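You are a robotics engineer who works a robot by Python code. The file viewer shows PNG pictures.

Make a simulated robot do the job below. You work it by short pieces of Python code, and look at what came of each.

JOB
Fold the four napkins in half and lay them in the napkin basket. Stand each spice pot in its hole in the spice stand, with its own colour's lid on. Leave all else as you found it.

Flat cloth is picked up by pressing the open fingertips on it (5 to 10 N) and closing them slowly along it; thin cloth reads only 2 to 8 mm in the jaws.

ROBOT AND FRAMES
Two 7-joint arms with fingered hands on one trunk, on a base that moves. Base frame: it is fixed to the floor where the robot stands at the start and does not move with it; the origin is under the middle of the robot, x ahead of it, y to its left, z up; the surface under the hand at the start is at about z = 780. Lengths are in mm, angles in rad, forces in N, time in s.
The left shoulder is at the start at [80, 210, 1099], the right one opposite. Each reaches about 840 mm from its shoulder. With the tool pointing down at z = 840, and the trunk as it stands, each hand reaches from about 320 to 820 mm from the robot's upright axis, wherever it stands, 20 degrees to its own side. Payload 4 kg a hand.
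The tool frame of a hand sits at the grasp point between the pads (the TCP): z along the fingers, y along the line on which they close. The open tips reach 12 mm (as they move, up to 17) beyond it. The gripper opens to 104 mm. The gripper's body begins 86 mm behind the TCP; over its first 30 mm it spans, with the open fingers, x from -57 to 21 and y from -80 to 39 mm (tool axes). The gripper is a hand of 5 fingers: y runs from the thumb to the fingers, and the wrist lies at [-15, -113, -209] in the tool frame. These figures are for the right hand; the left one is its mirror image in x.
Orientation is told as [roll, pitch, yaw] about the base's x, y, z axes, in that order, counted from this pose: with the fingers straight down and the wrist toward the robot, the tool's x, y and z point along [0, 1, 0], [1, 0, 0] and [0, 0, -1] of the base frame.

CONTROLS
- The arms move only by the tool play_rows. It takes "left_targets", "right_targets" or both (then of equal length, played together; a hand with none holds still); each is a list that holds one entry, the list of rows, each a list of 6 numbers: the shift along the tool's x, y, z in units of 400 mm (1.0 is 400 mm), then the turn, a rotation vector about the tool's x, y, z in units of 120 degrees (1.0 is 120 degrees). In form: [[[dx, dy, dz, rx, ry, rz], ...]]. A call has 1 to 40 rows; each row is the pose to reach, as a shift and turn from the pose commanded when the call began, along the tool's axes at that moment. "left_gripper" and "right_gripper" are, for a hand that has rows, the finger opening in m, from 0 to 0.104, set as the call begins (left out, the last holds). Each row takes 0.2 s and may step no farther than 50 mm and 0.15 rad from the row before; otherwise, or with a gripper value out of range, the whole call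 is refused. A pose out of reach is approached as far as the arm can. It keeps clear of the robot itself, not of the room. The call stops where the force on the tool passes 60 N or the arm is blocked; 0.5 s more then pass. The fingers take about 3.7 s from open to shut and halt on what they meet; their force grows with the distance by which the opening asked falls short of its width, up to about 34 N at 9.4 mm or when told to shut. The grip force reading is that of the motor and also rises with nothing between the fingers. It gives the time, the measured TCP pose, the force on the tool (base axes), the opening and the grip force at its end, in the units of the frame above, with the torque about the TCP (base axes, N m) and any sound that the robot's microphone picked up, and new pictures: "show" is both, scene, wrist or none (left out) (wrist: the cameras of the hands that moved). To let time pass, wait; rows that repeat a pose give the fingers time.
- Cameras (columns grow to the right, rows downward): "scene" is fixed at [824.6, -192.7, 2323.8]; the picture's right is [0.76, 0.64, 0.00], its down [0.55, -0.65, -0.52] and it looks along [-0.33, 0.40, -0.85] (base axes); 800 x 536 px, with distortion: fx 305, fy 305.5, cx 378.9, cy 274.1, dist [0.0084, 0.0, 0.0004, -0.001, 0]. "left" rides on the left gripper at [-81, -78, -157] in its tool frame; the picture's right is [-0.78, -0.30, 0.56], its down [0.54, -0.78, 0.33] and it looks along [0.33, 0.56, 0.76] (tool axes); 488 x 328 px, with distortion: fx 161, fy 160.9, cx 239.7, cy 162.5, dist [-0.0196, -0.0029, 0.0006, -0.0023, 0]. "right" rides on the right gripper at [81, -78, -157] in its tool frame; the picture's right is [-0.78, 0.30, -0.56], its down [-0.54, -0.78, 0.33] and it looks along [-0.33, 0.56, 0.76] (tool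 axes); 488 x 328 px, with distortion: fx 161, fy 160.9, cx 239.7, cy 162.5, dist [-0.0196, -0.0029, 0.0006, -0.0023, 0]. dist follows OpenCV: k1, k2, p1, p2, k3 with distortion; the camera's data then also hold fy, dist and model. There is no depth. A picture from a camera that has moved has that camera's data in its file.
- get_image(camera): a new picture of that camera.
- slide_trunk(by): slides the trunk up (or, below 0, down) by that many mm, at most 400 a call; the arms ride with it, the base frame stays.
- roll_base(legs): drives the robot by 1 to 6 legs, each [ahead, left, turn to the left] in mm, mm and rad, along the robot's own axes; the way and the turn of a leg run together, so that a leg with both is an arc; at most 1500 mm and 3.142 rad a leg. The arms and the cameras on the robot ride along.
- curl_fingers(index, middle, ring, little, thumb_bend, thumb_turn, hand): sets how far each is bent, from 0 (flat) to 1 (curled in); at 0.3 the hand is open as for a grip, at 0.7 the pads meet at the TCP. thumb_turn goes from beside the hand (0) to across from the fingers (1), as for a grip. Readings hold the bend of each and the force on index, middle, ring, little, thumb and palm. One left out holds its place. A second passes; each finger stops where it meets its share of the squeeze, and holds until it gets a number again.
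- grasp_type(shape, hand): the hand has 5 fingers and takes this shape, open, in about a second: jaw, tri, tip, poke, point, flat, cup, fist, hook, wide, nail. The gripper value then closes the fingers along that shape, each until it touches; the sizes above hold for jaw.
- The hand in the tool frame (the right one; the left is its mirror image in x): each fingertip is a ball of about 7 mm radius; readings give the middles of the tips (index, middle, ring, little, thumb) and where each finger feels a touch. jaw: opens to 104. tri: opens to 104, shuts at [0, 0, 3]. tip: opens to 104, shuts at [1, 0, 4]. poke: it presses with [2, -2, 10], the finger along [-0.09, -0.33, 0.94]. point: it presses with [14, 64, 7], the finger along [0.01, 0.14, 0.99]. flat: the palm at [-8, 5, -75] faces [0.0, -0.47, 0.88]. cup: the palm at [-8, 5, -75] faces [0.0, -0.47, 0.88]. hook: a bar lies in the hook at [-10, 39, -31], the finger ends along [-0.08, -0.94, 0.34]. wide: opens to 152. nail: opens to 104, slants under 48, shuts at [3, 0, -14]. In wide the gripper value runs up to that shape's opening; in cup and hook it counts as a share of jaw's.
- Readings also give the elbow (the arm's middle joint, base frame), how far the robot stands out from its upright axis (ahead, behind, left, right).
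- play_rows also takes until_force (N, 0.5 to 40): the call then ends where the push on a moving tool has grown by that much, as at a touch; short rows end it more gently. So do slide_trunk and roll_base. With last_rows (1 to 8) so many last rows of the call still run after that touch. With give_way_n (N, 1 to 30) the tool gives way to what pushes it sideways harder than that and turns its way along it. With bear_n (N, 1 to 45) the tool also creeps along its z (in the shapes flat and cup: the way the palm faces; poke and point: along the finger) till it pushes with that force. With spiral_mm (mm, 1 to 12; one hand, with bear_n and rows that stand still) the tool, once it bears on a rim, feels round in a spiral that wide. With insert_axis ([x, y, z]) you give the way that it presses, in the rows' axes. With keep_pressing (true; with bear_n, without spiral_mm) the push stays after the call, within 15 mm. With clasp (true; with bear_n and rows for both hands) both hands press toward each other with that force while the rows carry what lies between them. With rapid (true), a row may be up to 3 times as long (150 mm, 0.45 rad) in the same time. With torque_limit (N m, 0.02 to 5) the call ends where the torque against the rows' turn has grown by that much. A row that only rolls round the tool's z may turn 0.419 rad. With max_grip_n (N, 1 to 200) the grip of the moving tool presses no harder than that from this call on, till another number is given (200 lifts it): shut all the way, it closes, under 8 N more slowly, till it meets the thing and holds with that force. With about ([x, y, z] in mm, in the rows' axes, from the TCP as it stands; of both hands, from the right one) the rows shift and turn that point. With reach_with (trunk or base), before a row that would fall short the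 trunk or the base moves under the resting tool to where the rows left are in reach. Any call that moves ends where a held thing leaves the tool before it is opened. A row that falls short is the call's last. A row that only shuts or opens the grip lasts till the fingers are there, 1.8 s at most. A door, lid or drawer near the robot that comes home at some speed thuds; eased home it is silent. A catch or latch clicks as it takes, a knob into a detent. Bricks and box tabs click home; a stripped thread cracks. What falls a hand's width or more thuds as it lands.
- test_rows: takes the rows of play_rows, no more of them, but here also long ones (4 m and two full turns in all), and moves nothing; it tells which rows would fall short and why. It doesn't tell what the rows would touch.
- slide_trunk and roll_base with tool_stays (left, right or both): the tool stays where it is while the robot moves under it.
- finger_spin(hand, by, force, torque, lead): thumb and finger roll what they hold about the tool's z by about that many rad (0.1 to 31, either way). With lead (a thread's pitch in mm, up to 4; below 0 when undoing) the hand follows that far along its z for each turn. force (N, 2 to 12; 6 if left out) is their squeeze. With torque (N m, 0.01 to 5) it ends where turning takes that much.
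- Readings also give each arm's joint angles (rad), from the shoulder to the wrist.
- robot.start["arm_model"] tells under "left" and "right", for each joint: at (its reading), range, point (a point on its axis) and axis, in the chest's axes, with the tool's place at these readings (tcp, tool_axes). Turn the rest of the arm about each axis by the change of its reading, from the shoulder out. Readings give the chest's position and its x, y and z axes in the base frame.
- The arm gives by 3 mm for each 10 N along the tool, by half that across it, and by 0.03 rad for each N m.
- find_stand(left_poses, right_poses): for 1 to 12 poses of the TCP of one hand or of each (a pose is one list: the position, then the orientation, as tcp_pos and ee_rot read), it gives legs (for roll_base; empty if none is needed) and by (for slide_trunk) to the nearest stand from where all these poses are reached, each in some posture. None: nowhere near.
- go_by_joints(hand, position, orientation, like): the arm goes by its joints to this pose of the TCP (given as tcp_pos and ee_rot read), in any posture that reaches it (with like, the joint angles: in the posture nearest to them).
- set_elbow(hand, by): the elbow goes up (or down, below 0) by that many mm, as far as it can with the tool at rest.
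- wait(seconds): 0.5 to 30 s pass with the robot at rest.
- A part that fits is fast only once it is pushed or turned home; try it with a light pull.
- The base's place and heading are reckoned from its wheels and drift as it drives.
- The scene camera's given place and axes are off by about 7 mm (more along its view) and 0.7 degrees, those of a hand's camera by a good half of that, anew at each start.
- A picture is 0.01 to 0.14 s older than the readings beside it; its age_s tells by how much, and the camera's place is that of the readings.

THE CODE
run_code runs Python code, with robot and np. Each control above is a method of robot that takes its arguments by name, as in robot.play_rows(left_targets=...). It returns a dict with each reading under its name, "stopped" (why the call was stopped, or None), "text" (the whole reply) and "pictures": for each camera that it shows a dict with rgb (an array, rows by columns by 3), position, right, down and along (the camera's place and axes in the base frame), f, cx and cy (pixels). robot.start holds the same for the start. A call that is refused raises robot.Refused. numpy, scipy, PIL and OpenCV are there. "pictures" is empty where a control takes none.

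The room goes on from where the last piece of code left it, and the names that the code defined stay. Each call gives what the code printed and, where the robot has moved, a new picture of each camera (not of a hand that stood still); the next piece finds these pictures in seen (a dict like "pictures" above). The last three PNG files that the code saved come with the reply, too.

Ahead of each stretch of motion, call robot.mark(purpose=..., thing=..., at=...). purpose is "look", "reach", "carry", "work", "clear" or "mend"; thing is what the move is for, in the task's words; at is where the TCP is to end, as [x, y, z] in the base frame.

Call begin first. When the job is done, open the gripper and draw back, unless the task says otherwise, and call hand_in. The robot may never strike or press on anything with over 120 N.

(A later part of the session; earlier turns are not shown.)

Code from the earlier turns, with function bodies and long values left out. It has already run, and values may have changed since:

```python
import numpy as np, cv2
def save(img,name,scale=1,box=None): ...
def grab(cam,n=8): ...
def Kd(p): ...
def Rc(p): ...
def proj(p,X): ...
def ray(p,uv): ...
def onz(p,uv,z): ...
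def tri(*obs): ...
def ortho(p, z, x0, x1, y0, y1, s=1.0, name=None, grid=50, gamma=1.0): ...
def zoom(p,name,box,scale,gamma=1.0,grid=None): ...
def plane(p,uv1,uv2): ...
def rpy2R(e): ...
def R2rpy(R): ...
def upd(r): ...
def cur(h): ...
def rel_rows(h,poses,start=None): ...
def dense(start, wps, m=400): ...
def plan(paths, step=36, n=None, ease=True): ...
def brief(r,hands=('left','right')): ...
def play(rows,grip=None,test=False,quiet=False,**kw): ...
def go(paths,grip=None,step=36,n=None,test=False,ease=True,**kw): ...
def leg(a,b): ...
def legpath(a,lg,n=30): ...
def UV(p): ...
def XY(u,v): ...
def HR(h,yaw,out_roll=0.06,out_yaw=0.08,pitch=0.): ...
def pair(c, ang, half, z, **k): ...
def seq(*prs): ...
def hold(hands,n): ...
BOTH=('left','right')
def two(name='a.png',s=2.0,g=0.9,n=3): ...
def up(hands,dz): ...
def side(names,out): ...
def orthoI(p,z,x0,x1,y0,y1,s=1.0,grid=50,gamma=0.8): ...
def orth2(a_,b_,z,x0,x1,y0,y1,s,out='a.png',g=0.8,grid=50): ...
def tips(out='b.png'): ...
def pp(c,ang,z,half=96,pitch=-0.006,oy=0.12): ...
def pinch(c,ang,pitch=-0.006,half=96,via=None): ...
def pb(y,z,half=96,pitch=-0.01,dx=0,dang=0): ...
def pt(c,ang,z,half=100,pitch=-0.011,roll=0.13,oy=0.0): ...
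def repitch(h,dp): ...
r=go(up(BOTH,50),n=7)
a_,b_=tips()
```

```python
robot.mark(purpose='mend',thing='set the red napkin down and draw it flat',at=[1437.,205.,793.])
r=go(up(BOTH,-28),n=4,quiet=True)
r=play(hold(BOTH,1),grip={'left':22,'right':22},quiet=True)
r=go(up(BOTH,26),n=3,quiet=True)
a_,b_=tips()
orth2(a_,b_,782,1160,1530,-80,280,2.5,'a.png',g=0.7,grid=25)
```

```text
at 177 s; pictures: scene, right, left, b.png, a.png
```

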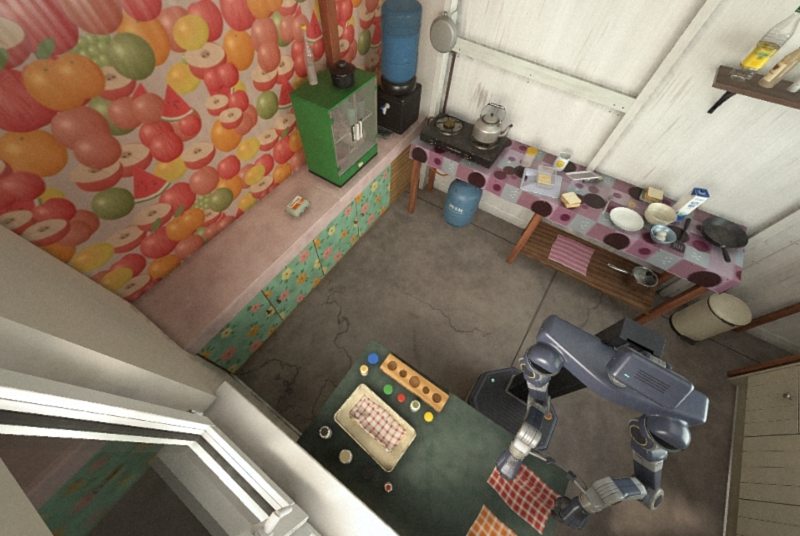

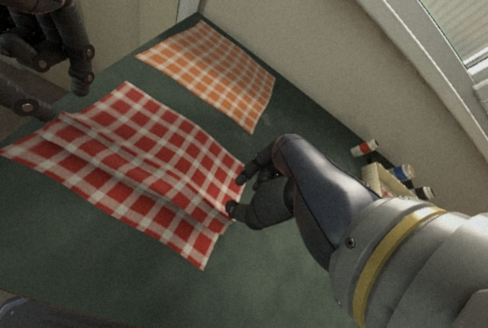

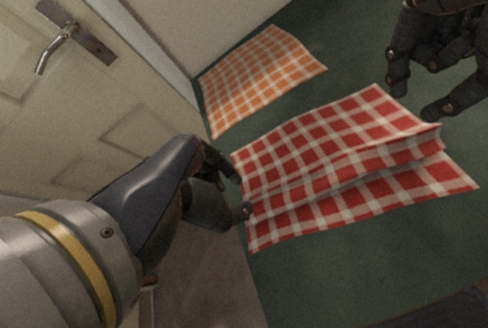

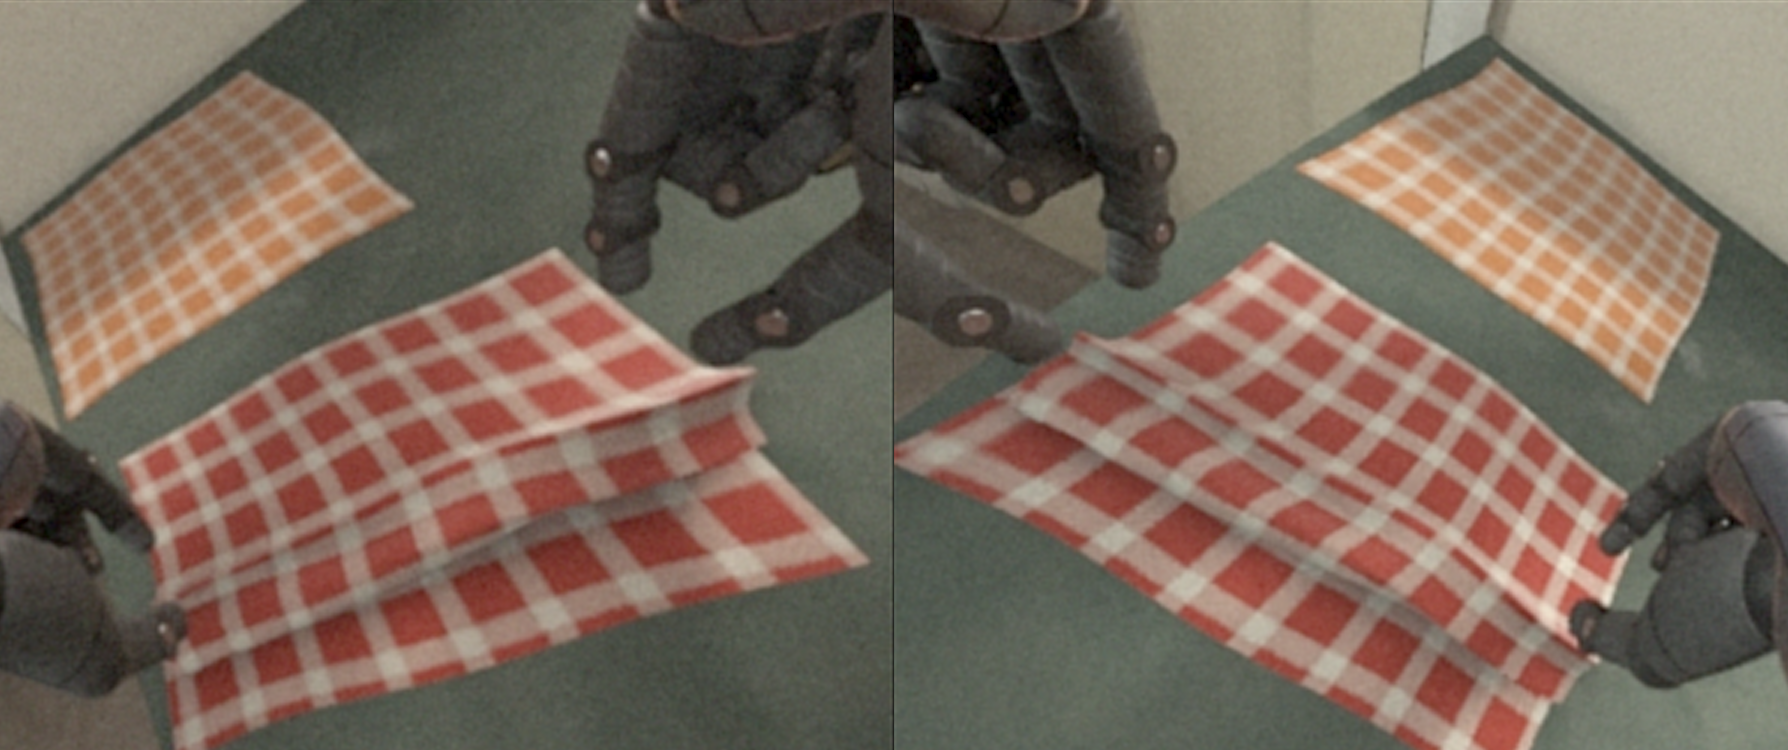

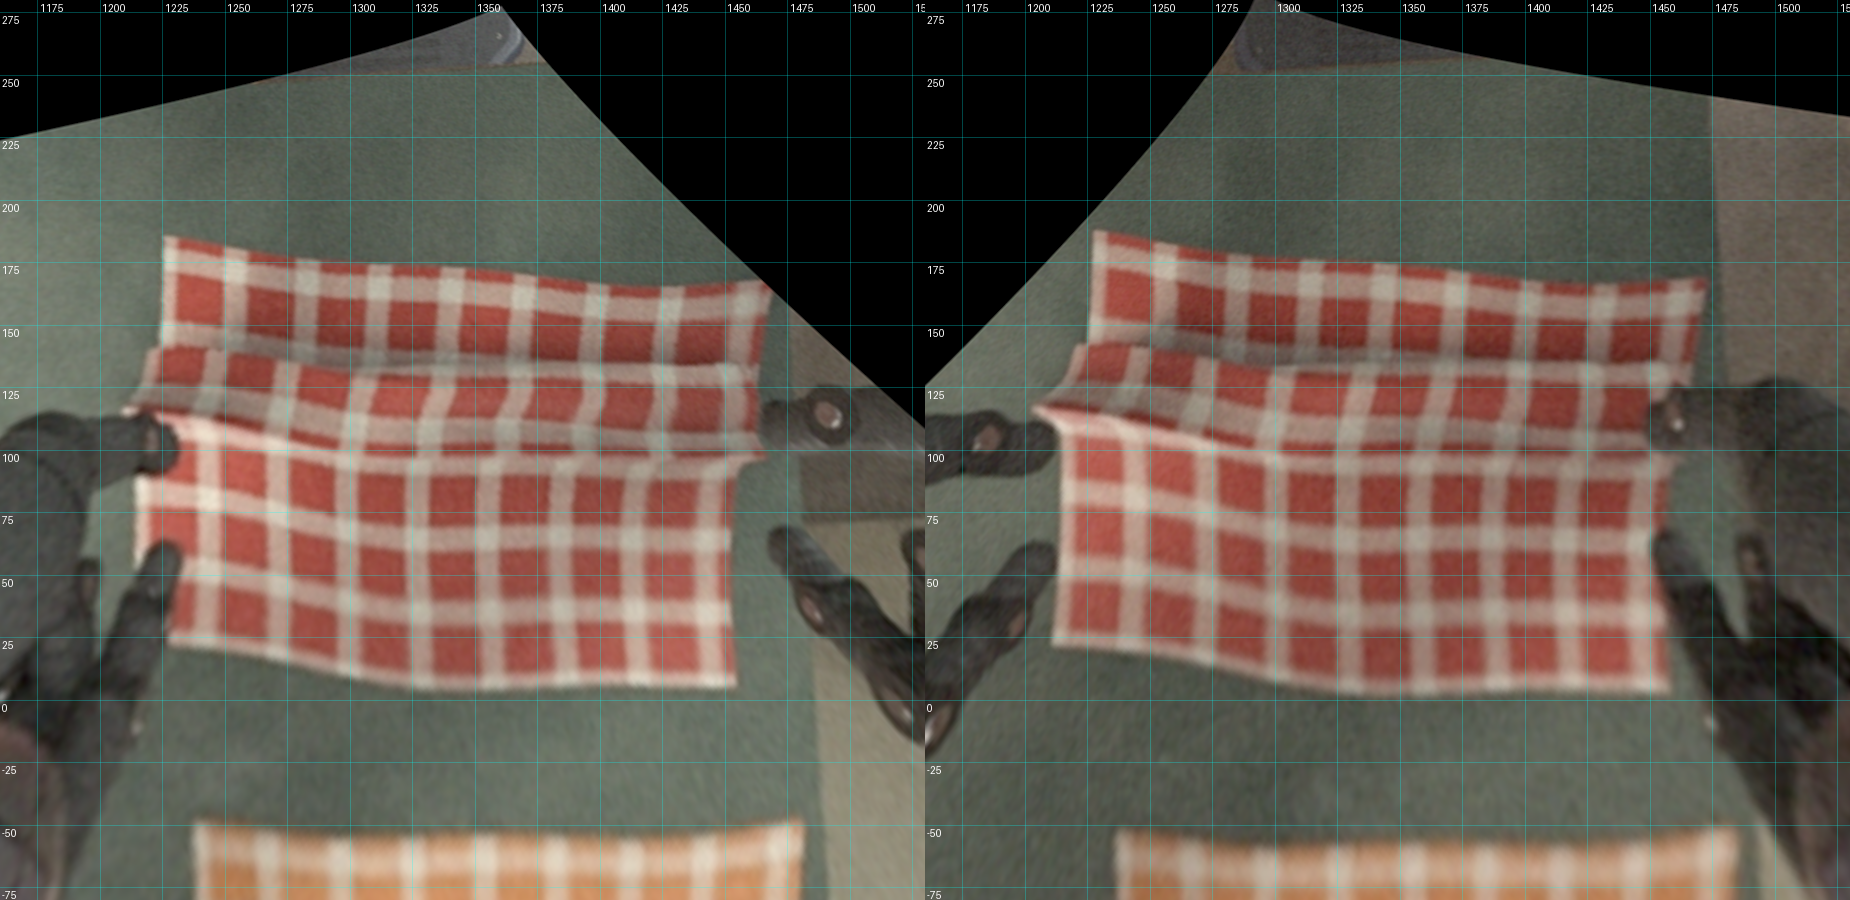

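```python
robot.mark(purpose='reach',thing='ridge on the middle of the red napkin',at=[1432.,105.,796.])
RL=HR('left',-np.pi/2-0.02,out_roll=0.13,out_yaw=0,pitch=0.02);RR=HR('right',-np.pi/2-0.08,out_roll=0.13,out_yaw=0,pitch=0.02)
tl=np.array([1432,104,796.]);tr=np.array([1239,117,796.])
r=go({'left':[(tl+[0,0,20],RL),(tl,RL)],'right':[(tr+[0,0,20],RR),(tr,RR)]},n=6,until_force=6)
a_,b_=tips()
orth2(a_,b_,792,1160,1530,0,220,2.5,'a.png',g=0.7,grid=25)
```

```text
t 179.4 stopped: None base [1293.0, 549.6, -1.509] chest z 1097.7
  left [1431.8, 104.4, 796.0] [-0.133, 0.024, -1.585] F [-0.7, 0.5, 1.9] open 24.6 grip 0.0 ff [0.1, 0.0, 0.0, 0.1, 0.0, 0.0] elb [1666.0, 393.0, 857.0]
  right [1239.6, 116.9, 795.5] [0.127, 0.017, -1.653] F [-1.6, 0.3, 0.1] open 18.8 grip 0.1 ff [0.0, 0.0, 0.0, 0.1, 0.0, 0.1] elb [1186.0, 463.0, 813.1]
  >> left joints allow a turn about the tool's z of: [3.84, -0.698]
  >> right joints allow a turn about the tool's z of: [3.316, -1.396]
at 179 s; pictures: scene, right, left, b.png, a.png
```

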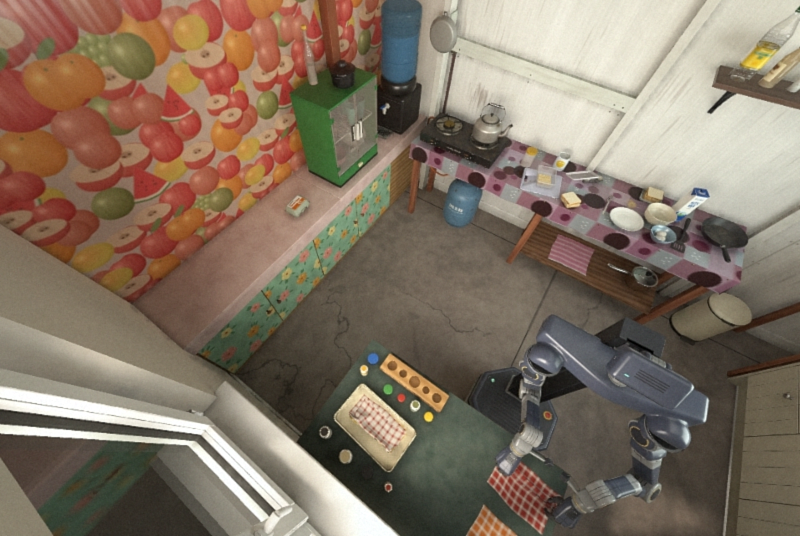

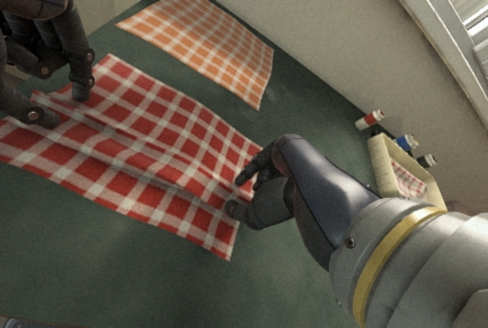

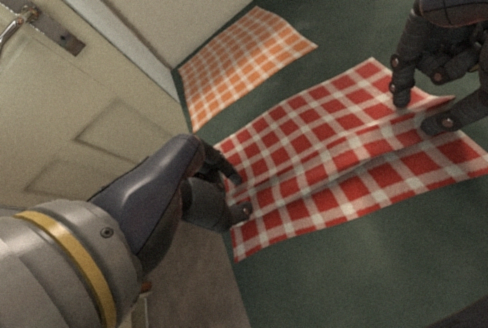

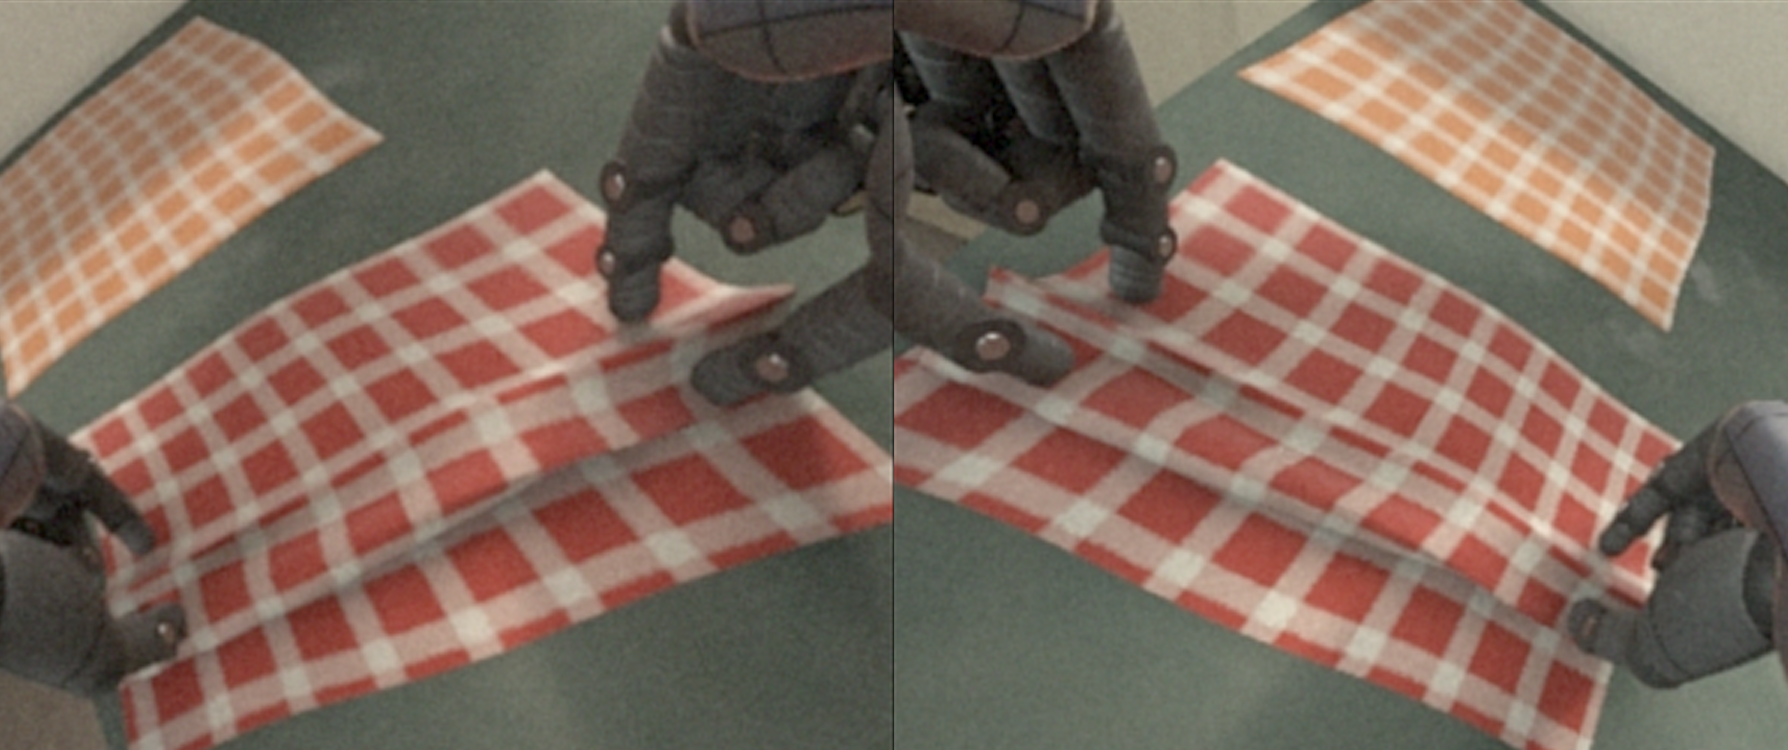

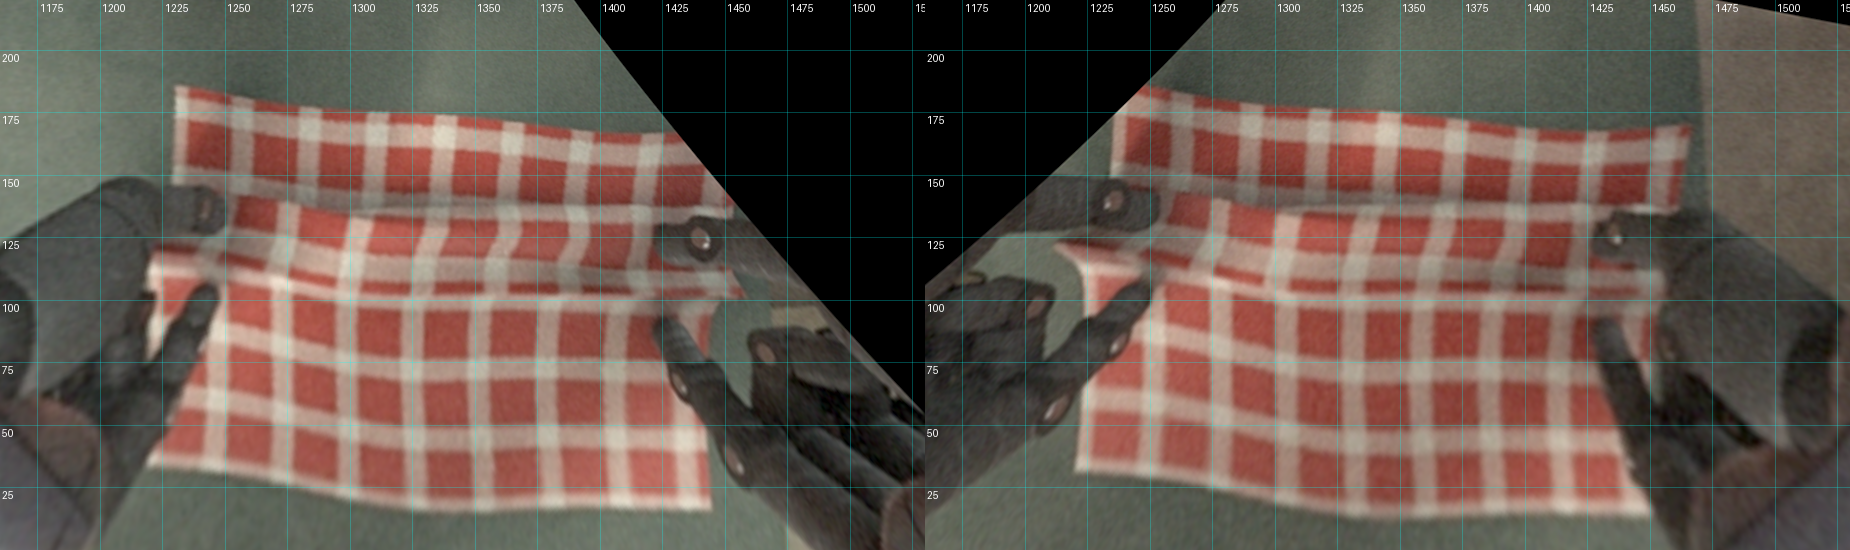

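```python
robot.mark(purpose='work',thing='fold the red napkin: lift it by its middle line',at=[1432.,105.,850.])
r=play(hold(BOTH,1),grip={'left':0,'right':0},max_grip_n=7.9)
print(r['left_fingertips'],r['right_fingertips'])
a_,b_=tips('c.png')
r=go(up(BOTH,55),n=7)
a_,b_=tips()
orth2(a_,b_,782,1160,1530,-80,280,2.5,'a.png',g=0.7,grid=25)
```

```text
t 181.7 stopped: None base [1293.0, 549.6, -1.509] chest z 1097.7
  left [1431.9, 104.5, 796.4] [-0.133, 0.024, -1.585] F [-0.8, 0.4, 2.2] open 0.0 grip 7.3 ff [0.0, 0.1, 0.0, 0.1, 0.1, 0.0] elb [1666.0, 392.0, 857.0]
  right [1239.7, 117.3, 796.8] [0.129, 0.017, -1.653] F [-1.3, 1.6, 2.8] open 0.0 grip 8.2 ff [0.0, 0.0, 0.0, 0.0, 0.0, 0.0] elb [1187.0, 462.0, 813.0]
  >> left_mean force: [-0.7, 0.48, 2.03]
  >> right_mean force: [-1.43, 0.83, 1.85]
  >> left joints allow a turn about the tool's z of: [3.84, -0.698]
  >> right joints allow a turn about the tool's z of: [3.316, -1.396]
[[-1.3, 5.3, 3.8], [8.7, -3.9, -53.2], [24.5, -7.5, -60.3], [36.1, -7.3, -66.8], [0.1, -9.3, 4.4]] [[3.6, 6.0, 5.5], [-8.0, -2.6, -57.4], [-24.9, -6.0, -64.0], [-36.1, -6.1, -68.9], [-0.2, -8.9, 4.0]]
t 183.6 stopped: None base [1293.0, 549.6, -1.509] chest z 1098.0
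  left [1431.9, 104.3, 851.2] [-0.133, 0.023, -1.585] F [-0.8, 0.8, -1.2] open 0.0 grip 7.7 ff [0.1, 0.0, 0.0, 0.1, 0.0, 0.0] elb [1673.0, 353.0, 881.0]
  right [1239.5, 116.8, 850.6] [0.127, 0.019, -1.653] F [-1.0, 0.6, -0.4] open 0.0 grip 8.1 ff [0.0, 0.0, 0.0, 0.0, 0.1, 0.1] elb [1244.0, 434.0, 840.0]
  >> left joints allow a turn about the tool's z of: [3.84, -0.524]
  >> right joints allow a turn about the tool's z of: [3.316, -1.047]
at 184 s; pictures: scene, right, left, c.png, b.png, a.png
```

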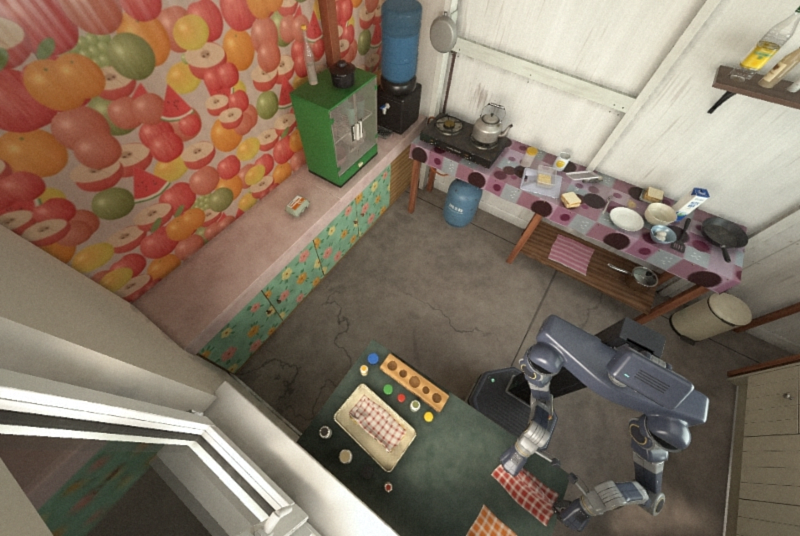

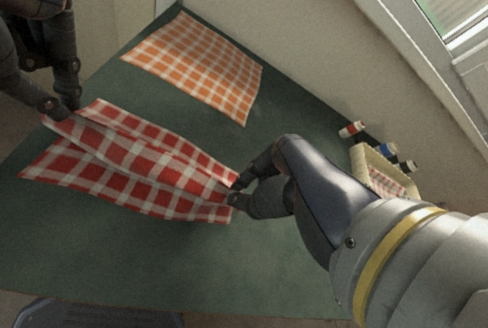

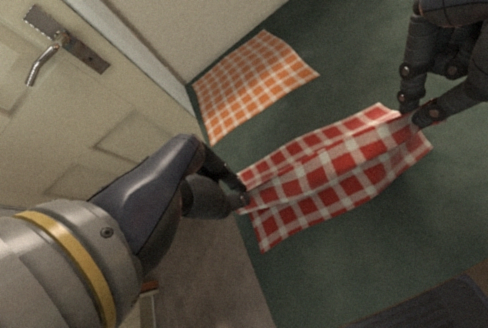

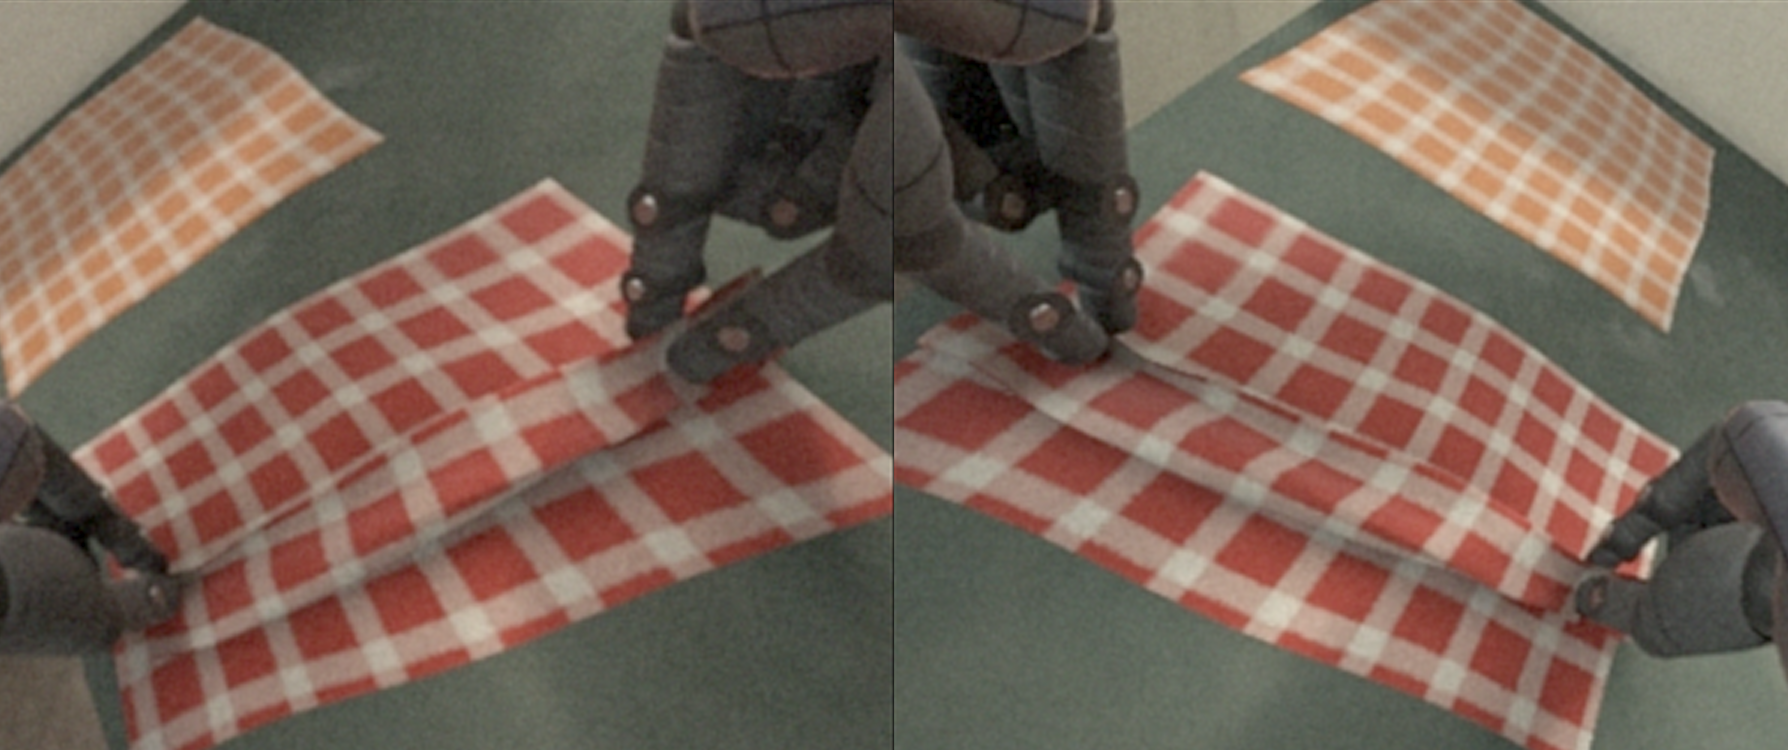

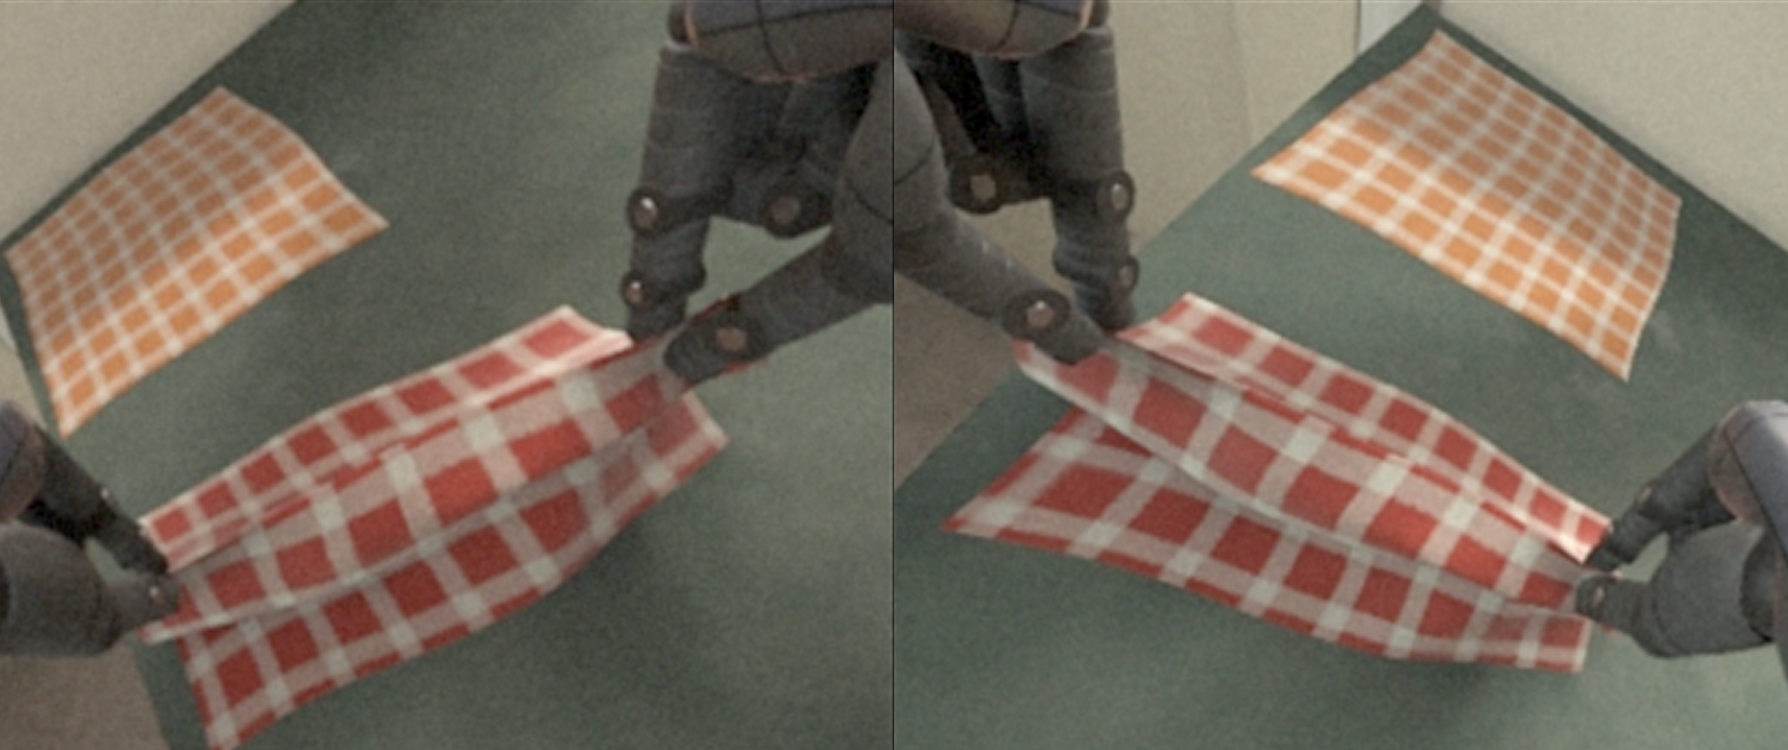

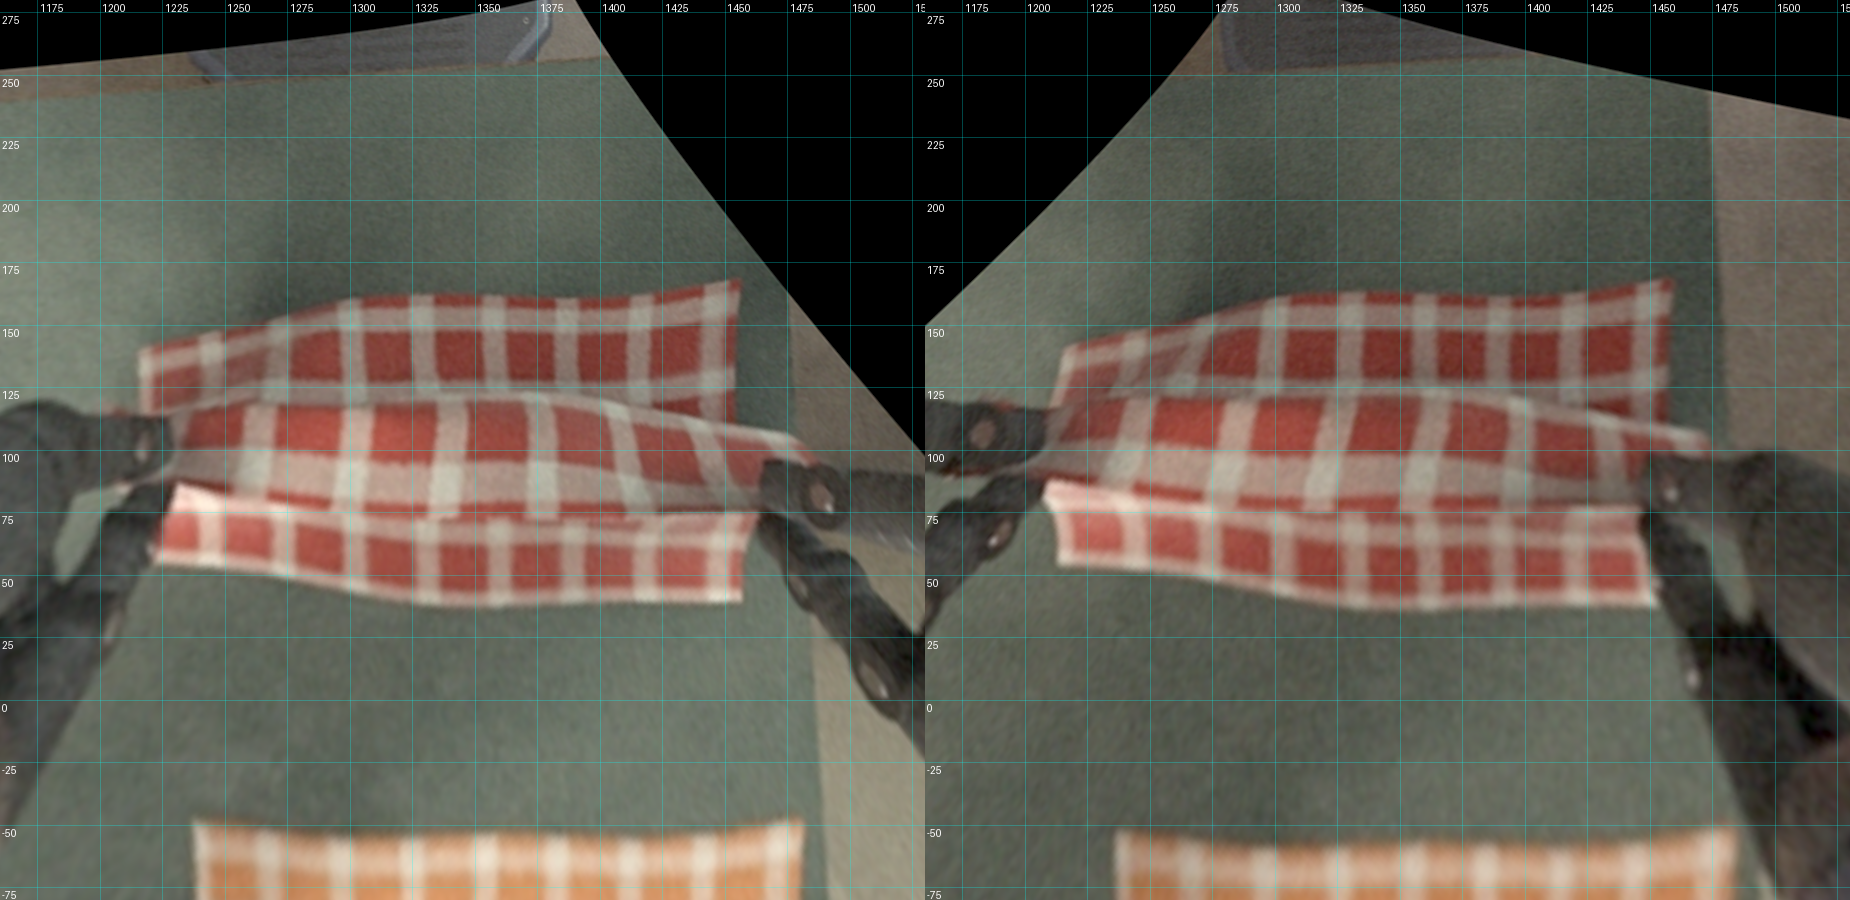

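```python
a_=grab('left',10);b_=grab('right',10);S_=grab('scene',10)
side([zoom(a_,None,(350,70,470,200),7.5,0.6),zoom(b_,None,(150,140,270,250),7.5,0.6)],'a.png')
side([zoom(a_,None,(200,150,320,270),7.5,0.6),zoom(b_,None,(0,70,130,200),7.5,0.6)],'b.png')
```

```text
at 184 s; pictures: a.png, b.png
```

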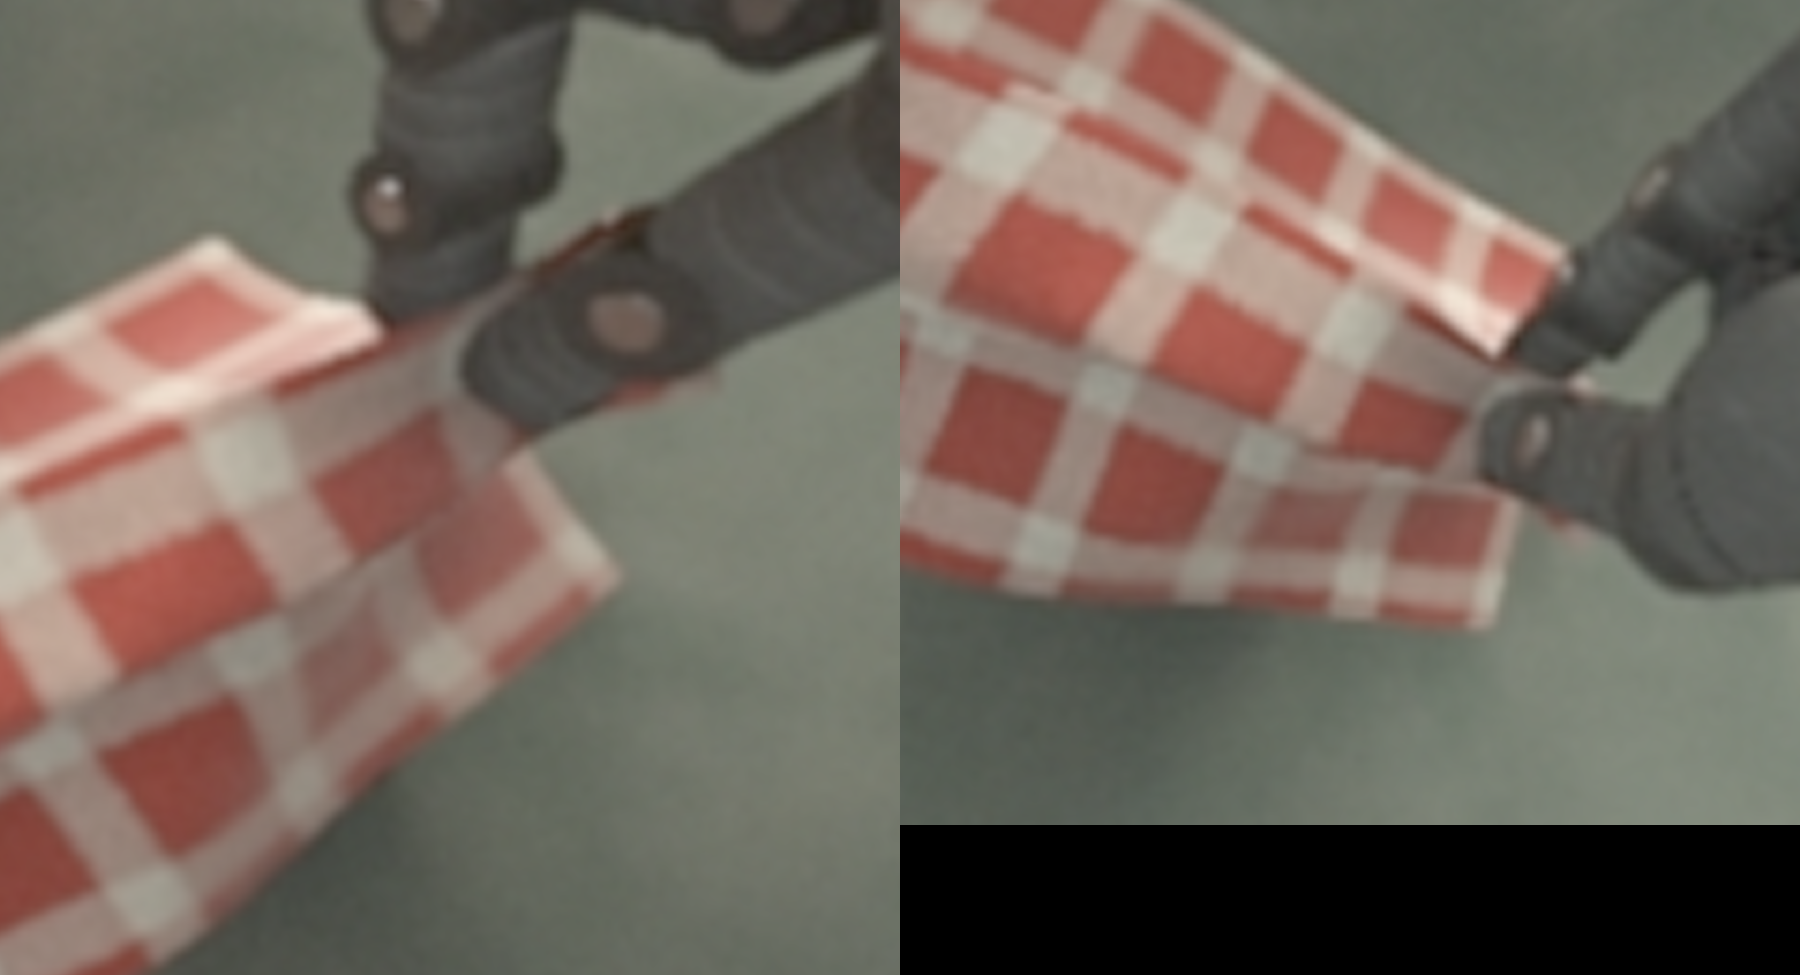

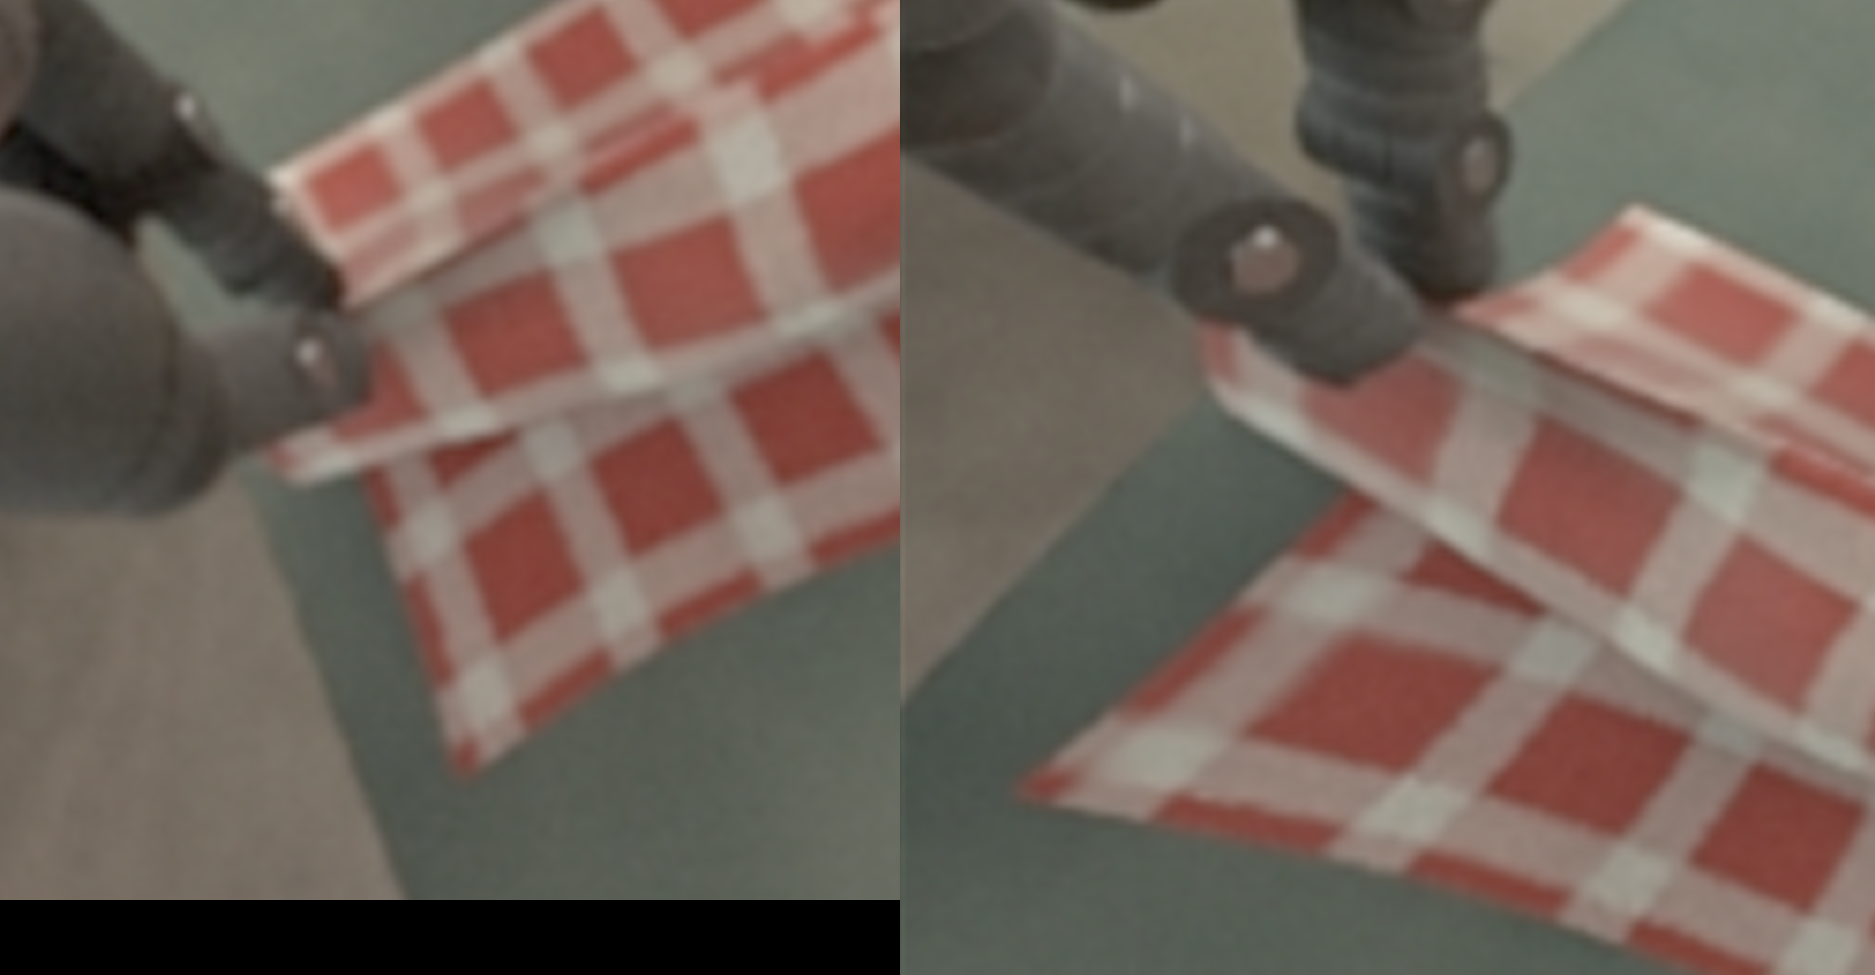

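```python
robot.mark(purpose='mend',thing='set the red napkin down and draw it flat',at=[1432.,104.,815.])
pl,Rl=cur('left');pr,Rr=cur('right')
r=go({'left':[(pl+[0,2,-36],Rl)],'right':[(pr+[0,-12,-36],Rr)]},n=4,quiet=True)
r=play(hold(BOTH,1),grip={'left':18,'right':18},quiet=True)
r=go(up(BOTH,24),n=3,quiet=True)
a_,b_=tips()
orth2(a_,b_,782,1160,1530,-80,280,2.5,'a.png',g=0.7,grid=25)
```

```text
at 187 s; pictures: scene, right, left, b.png, a.png
```

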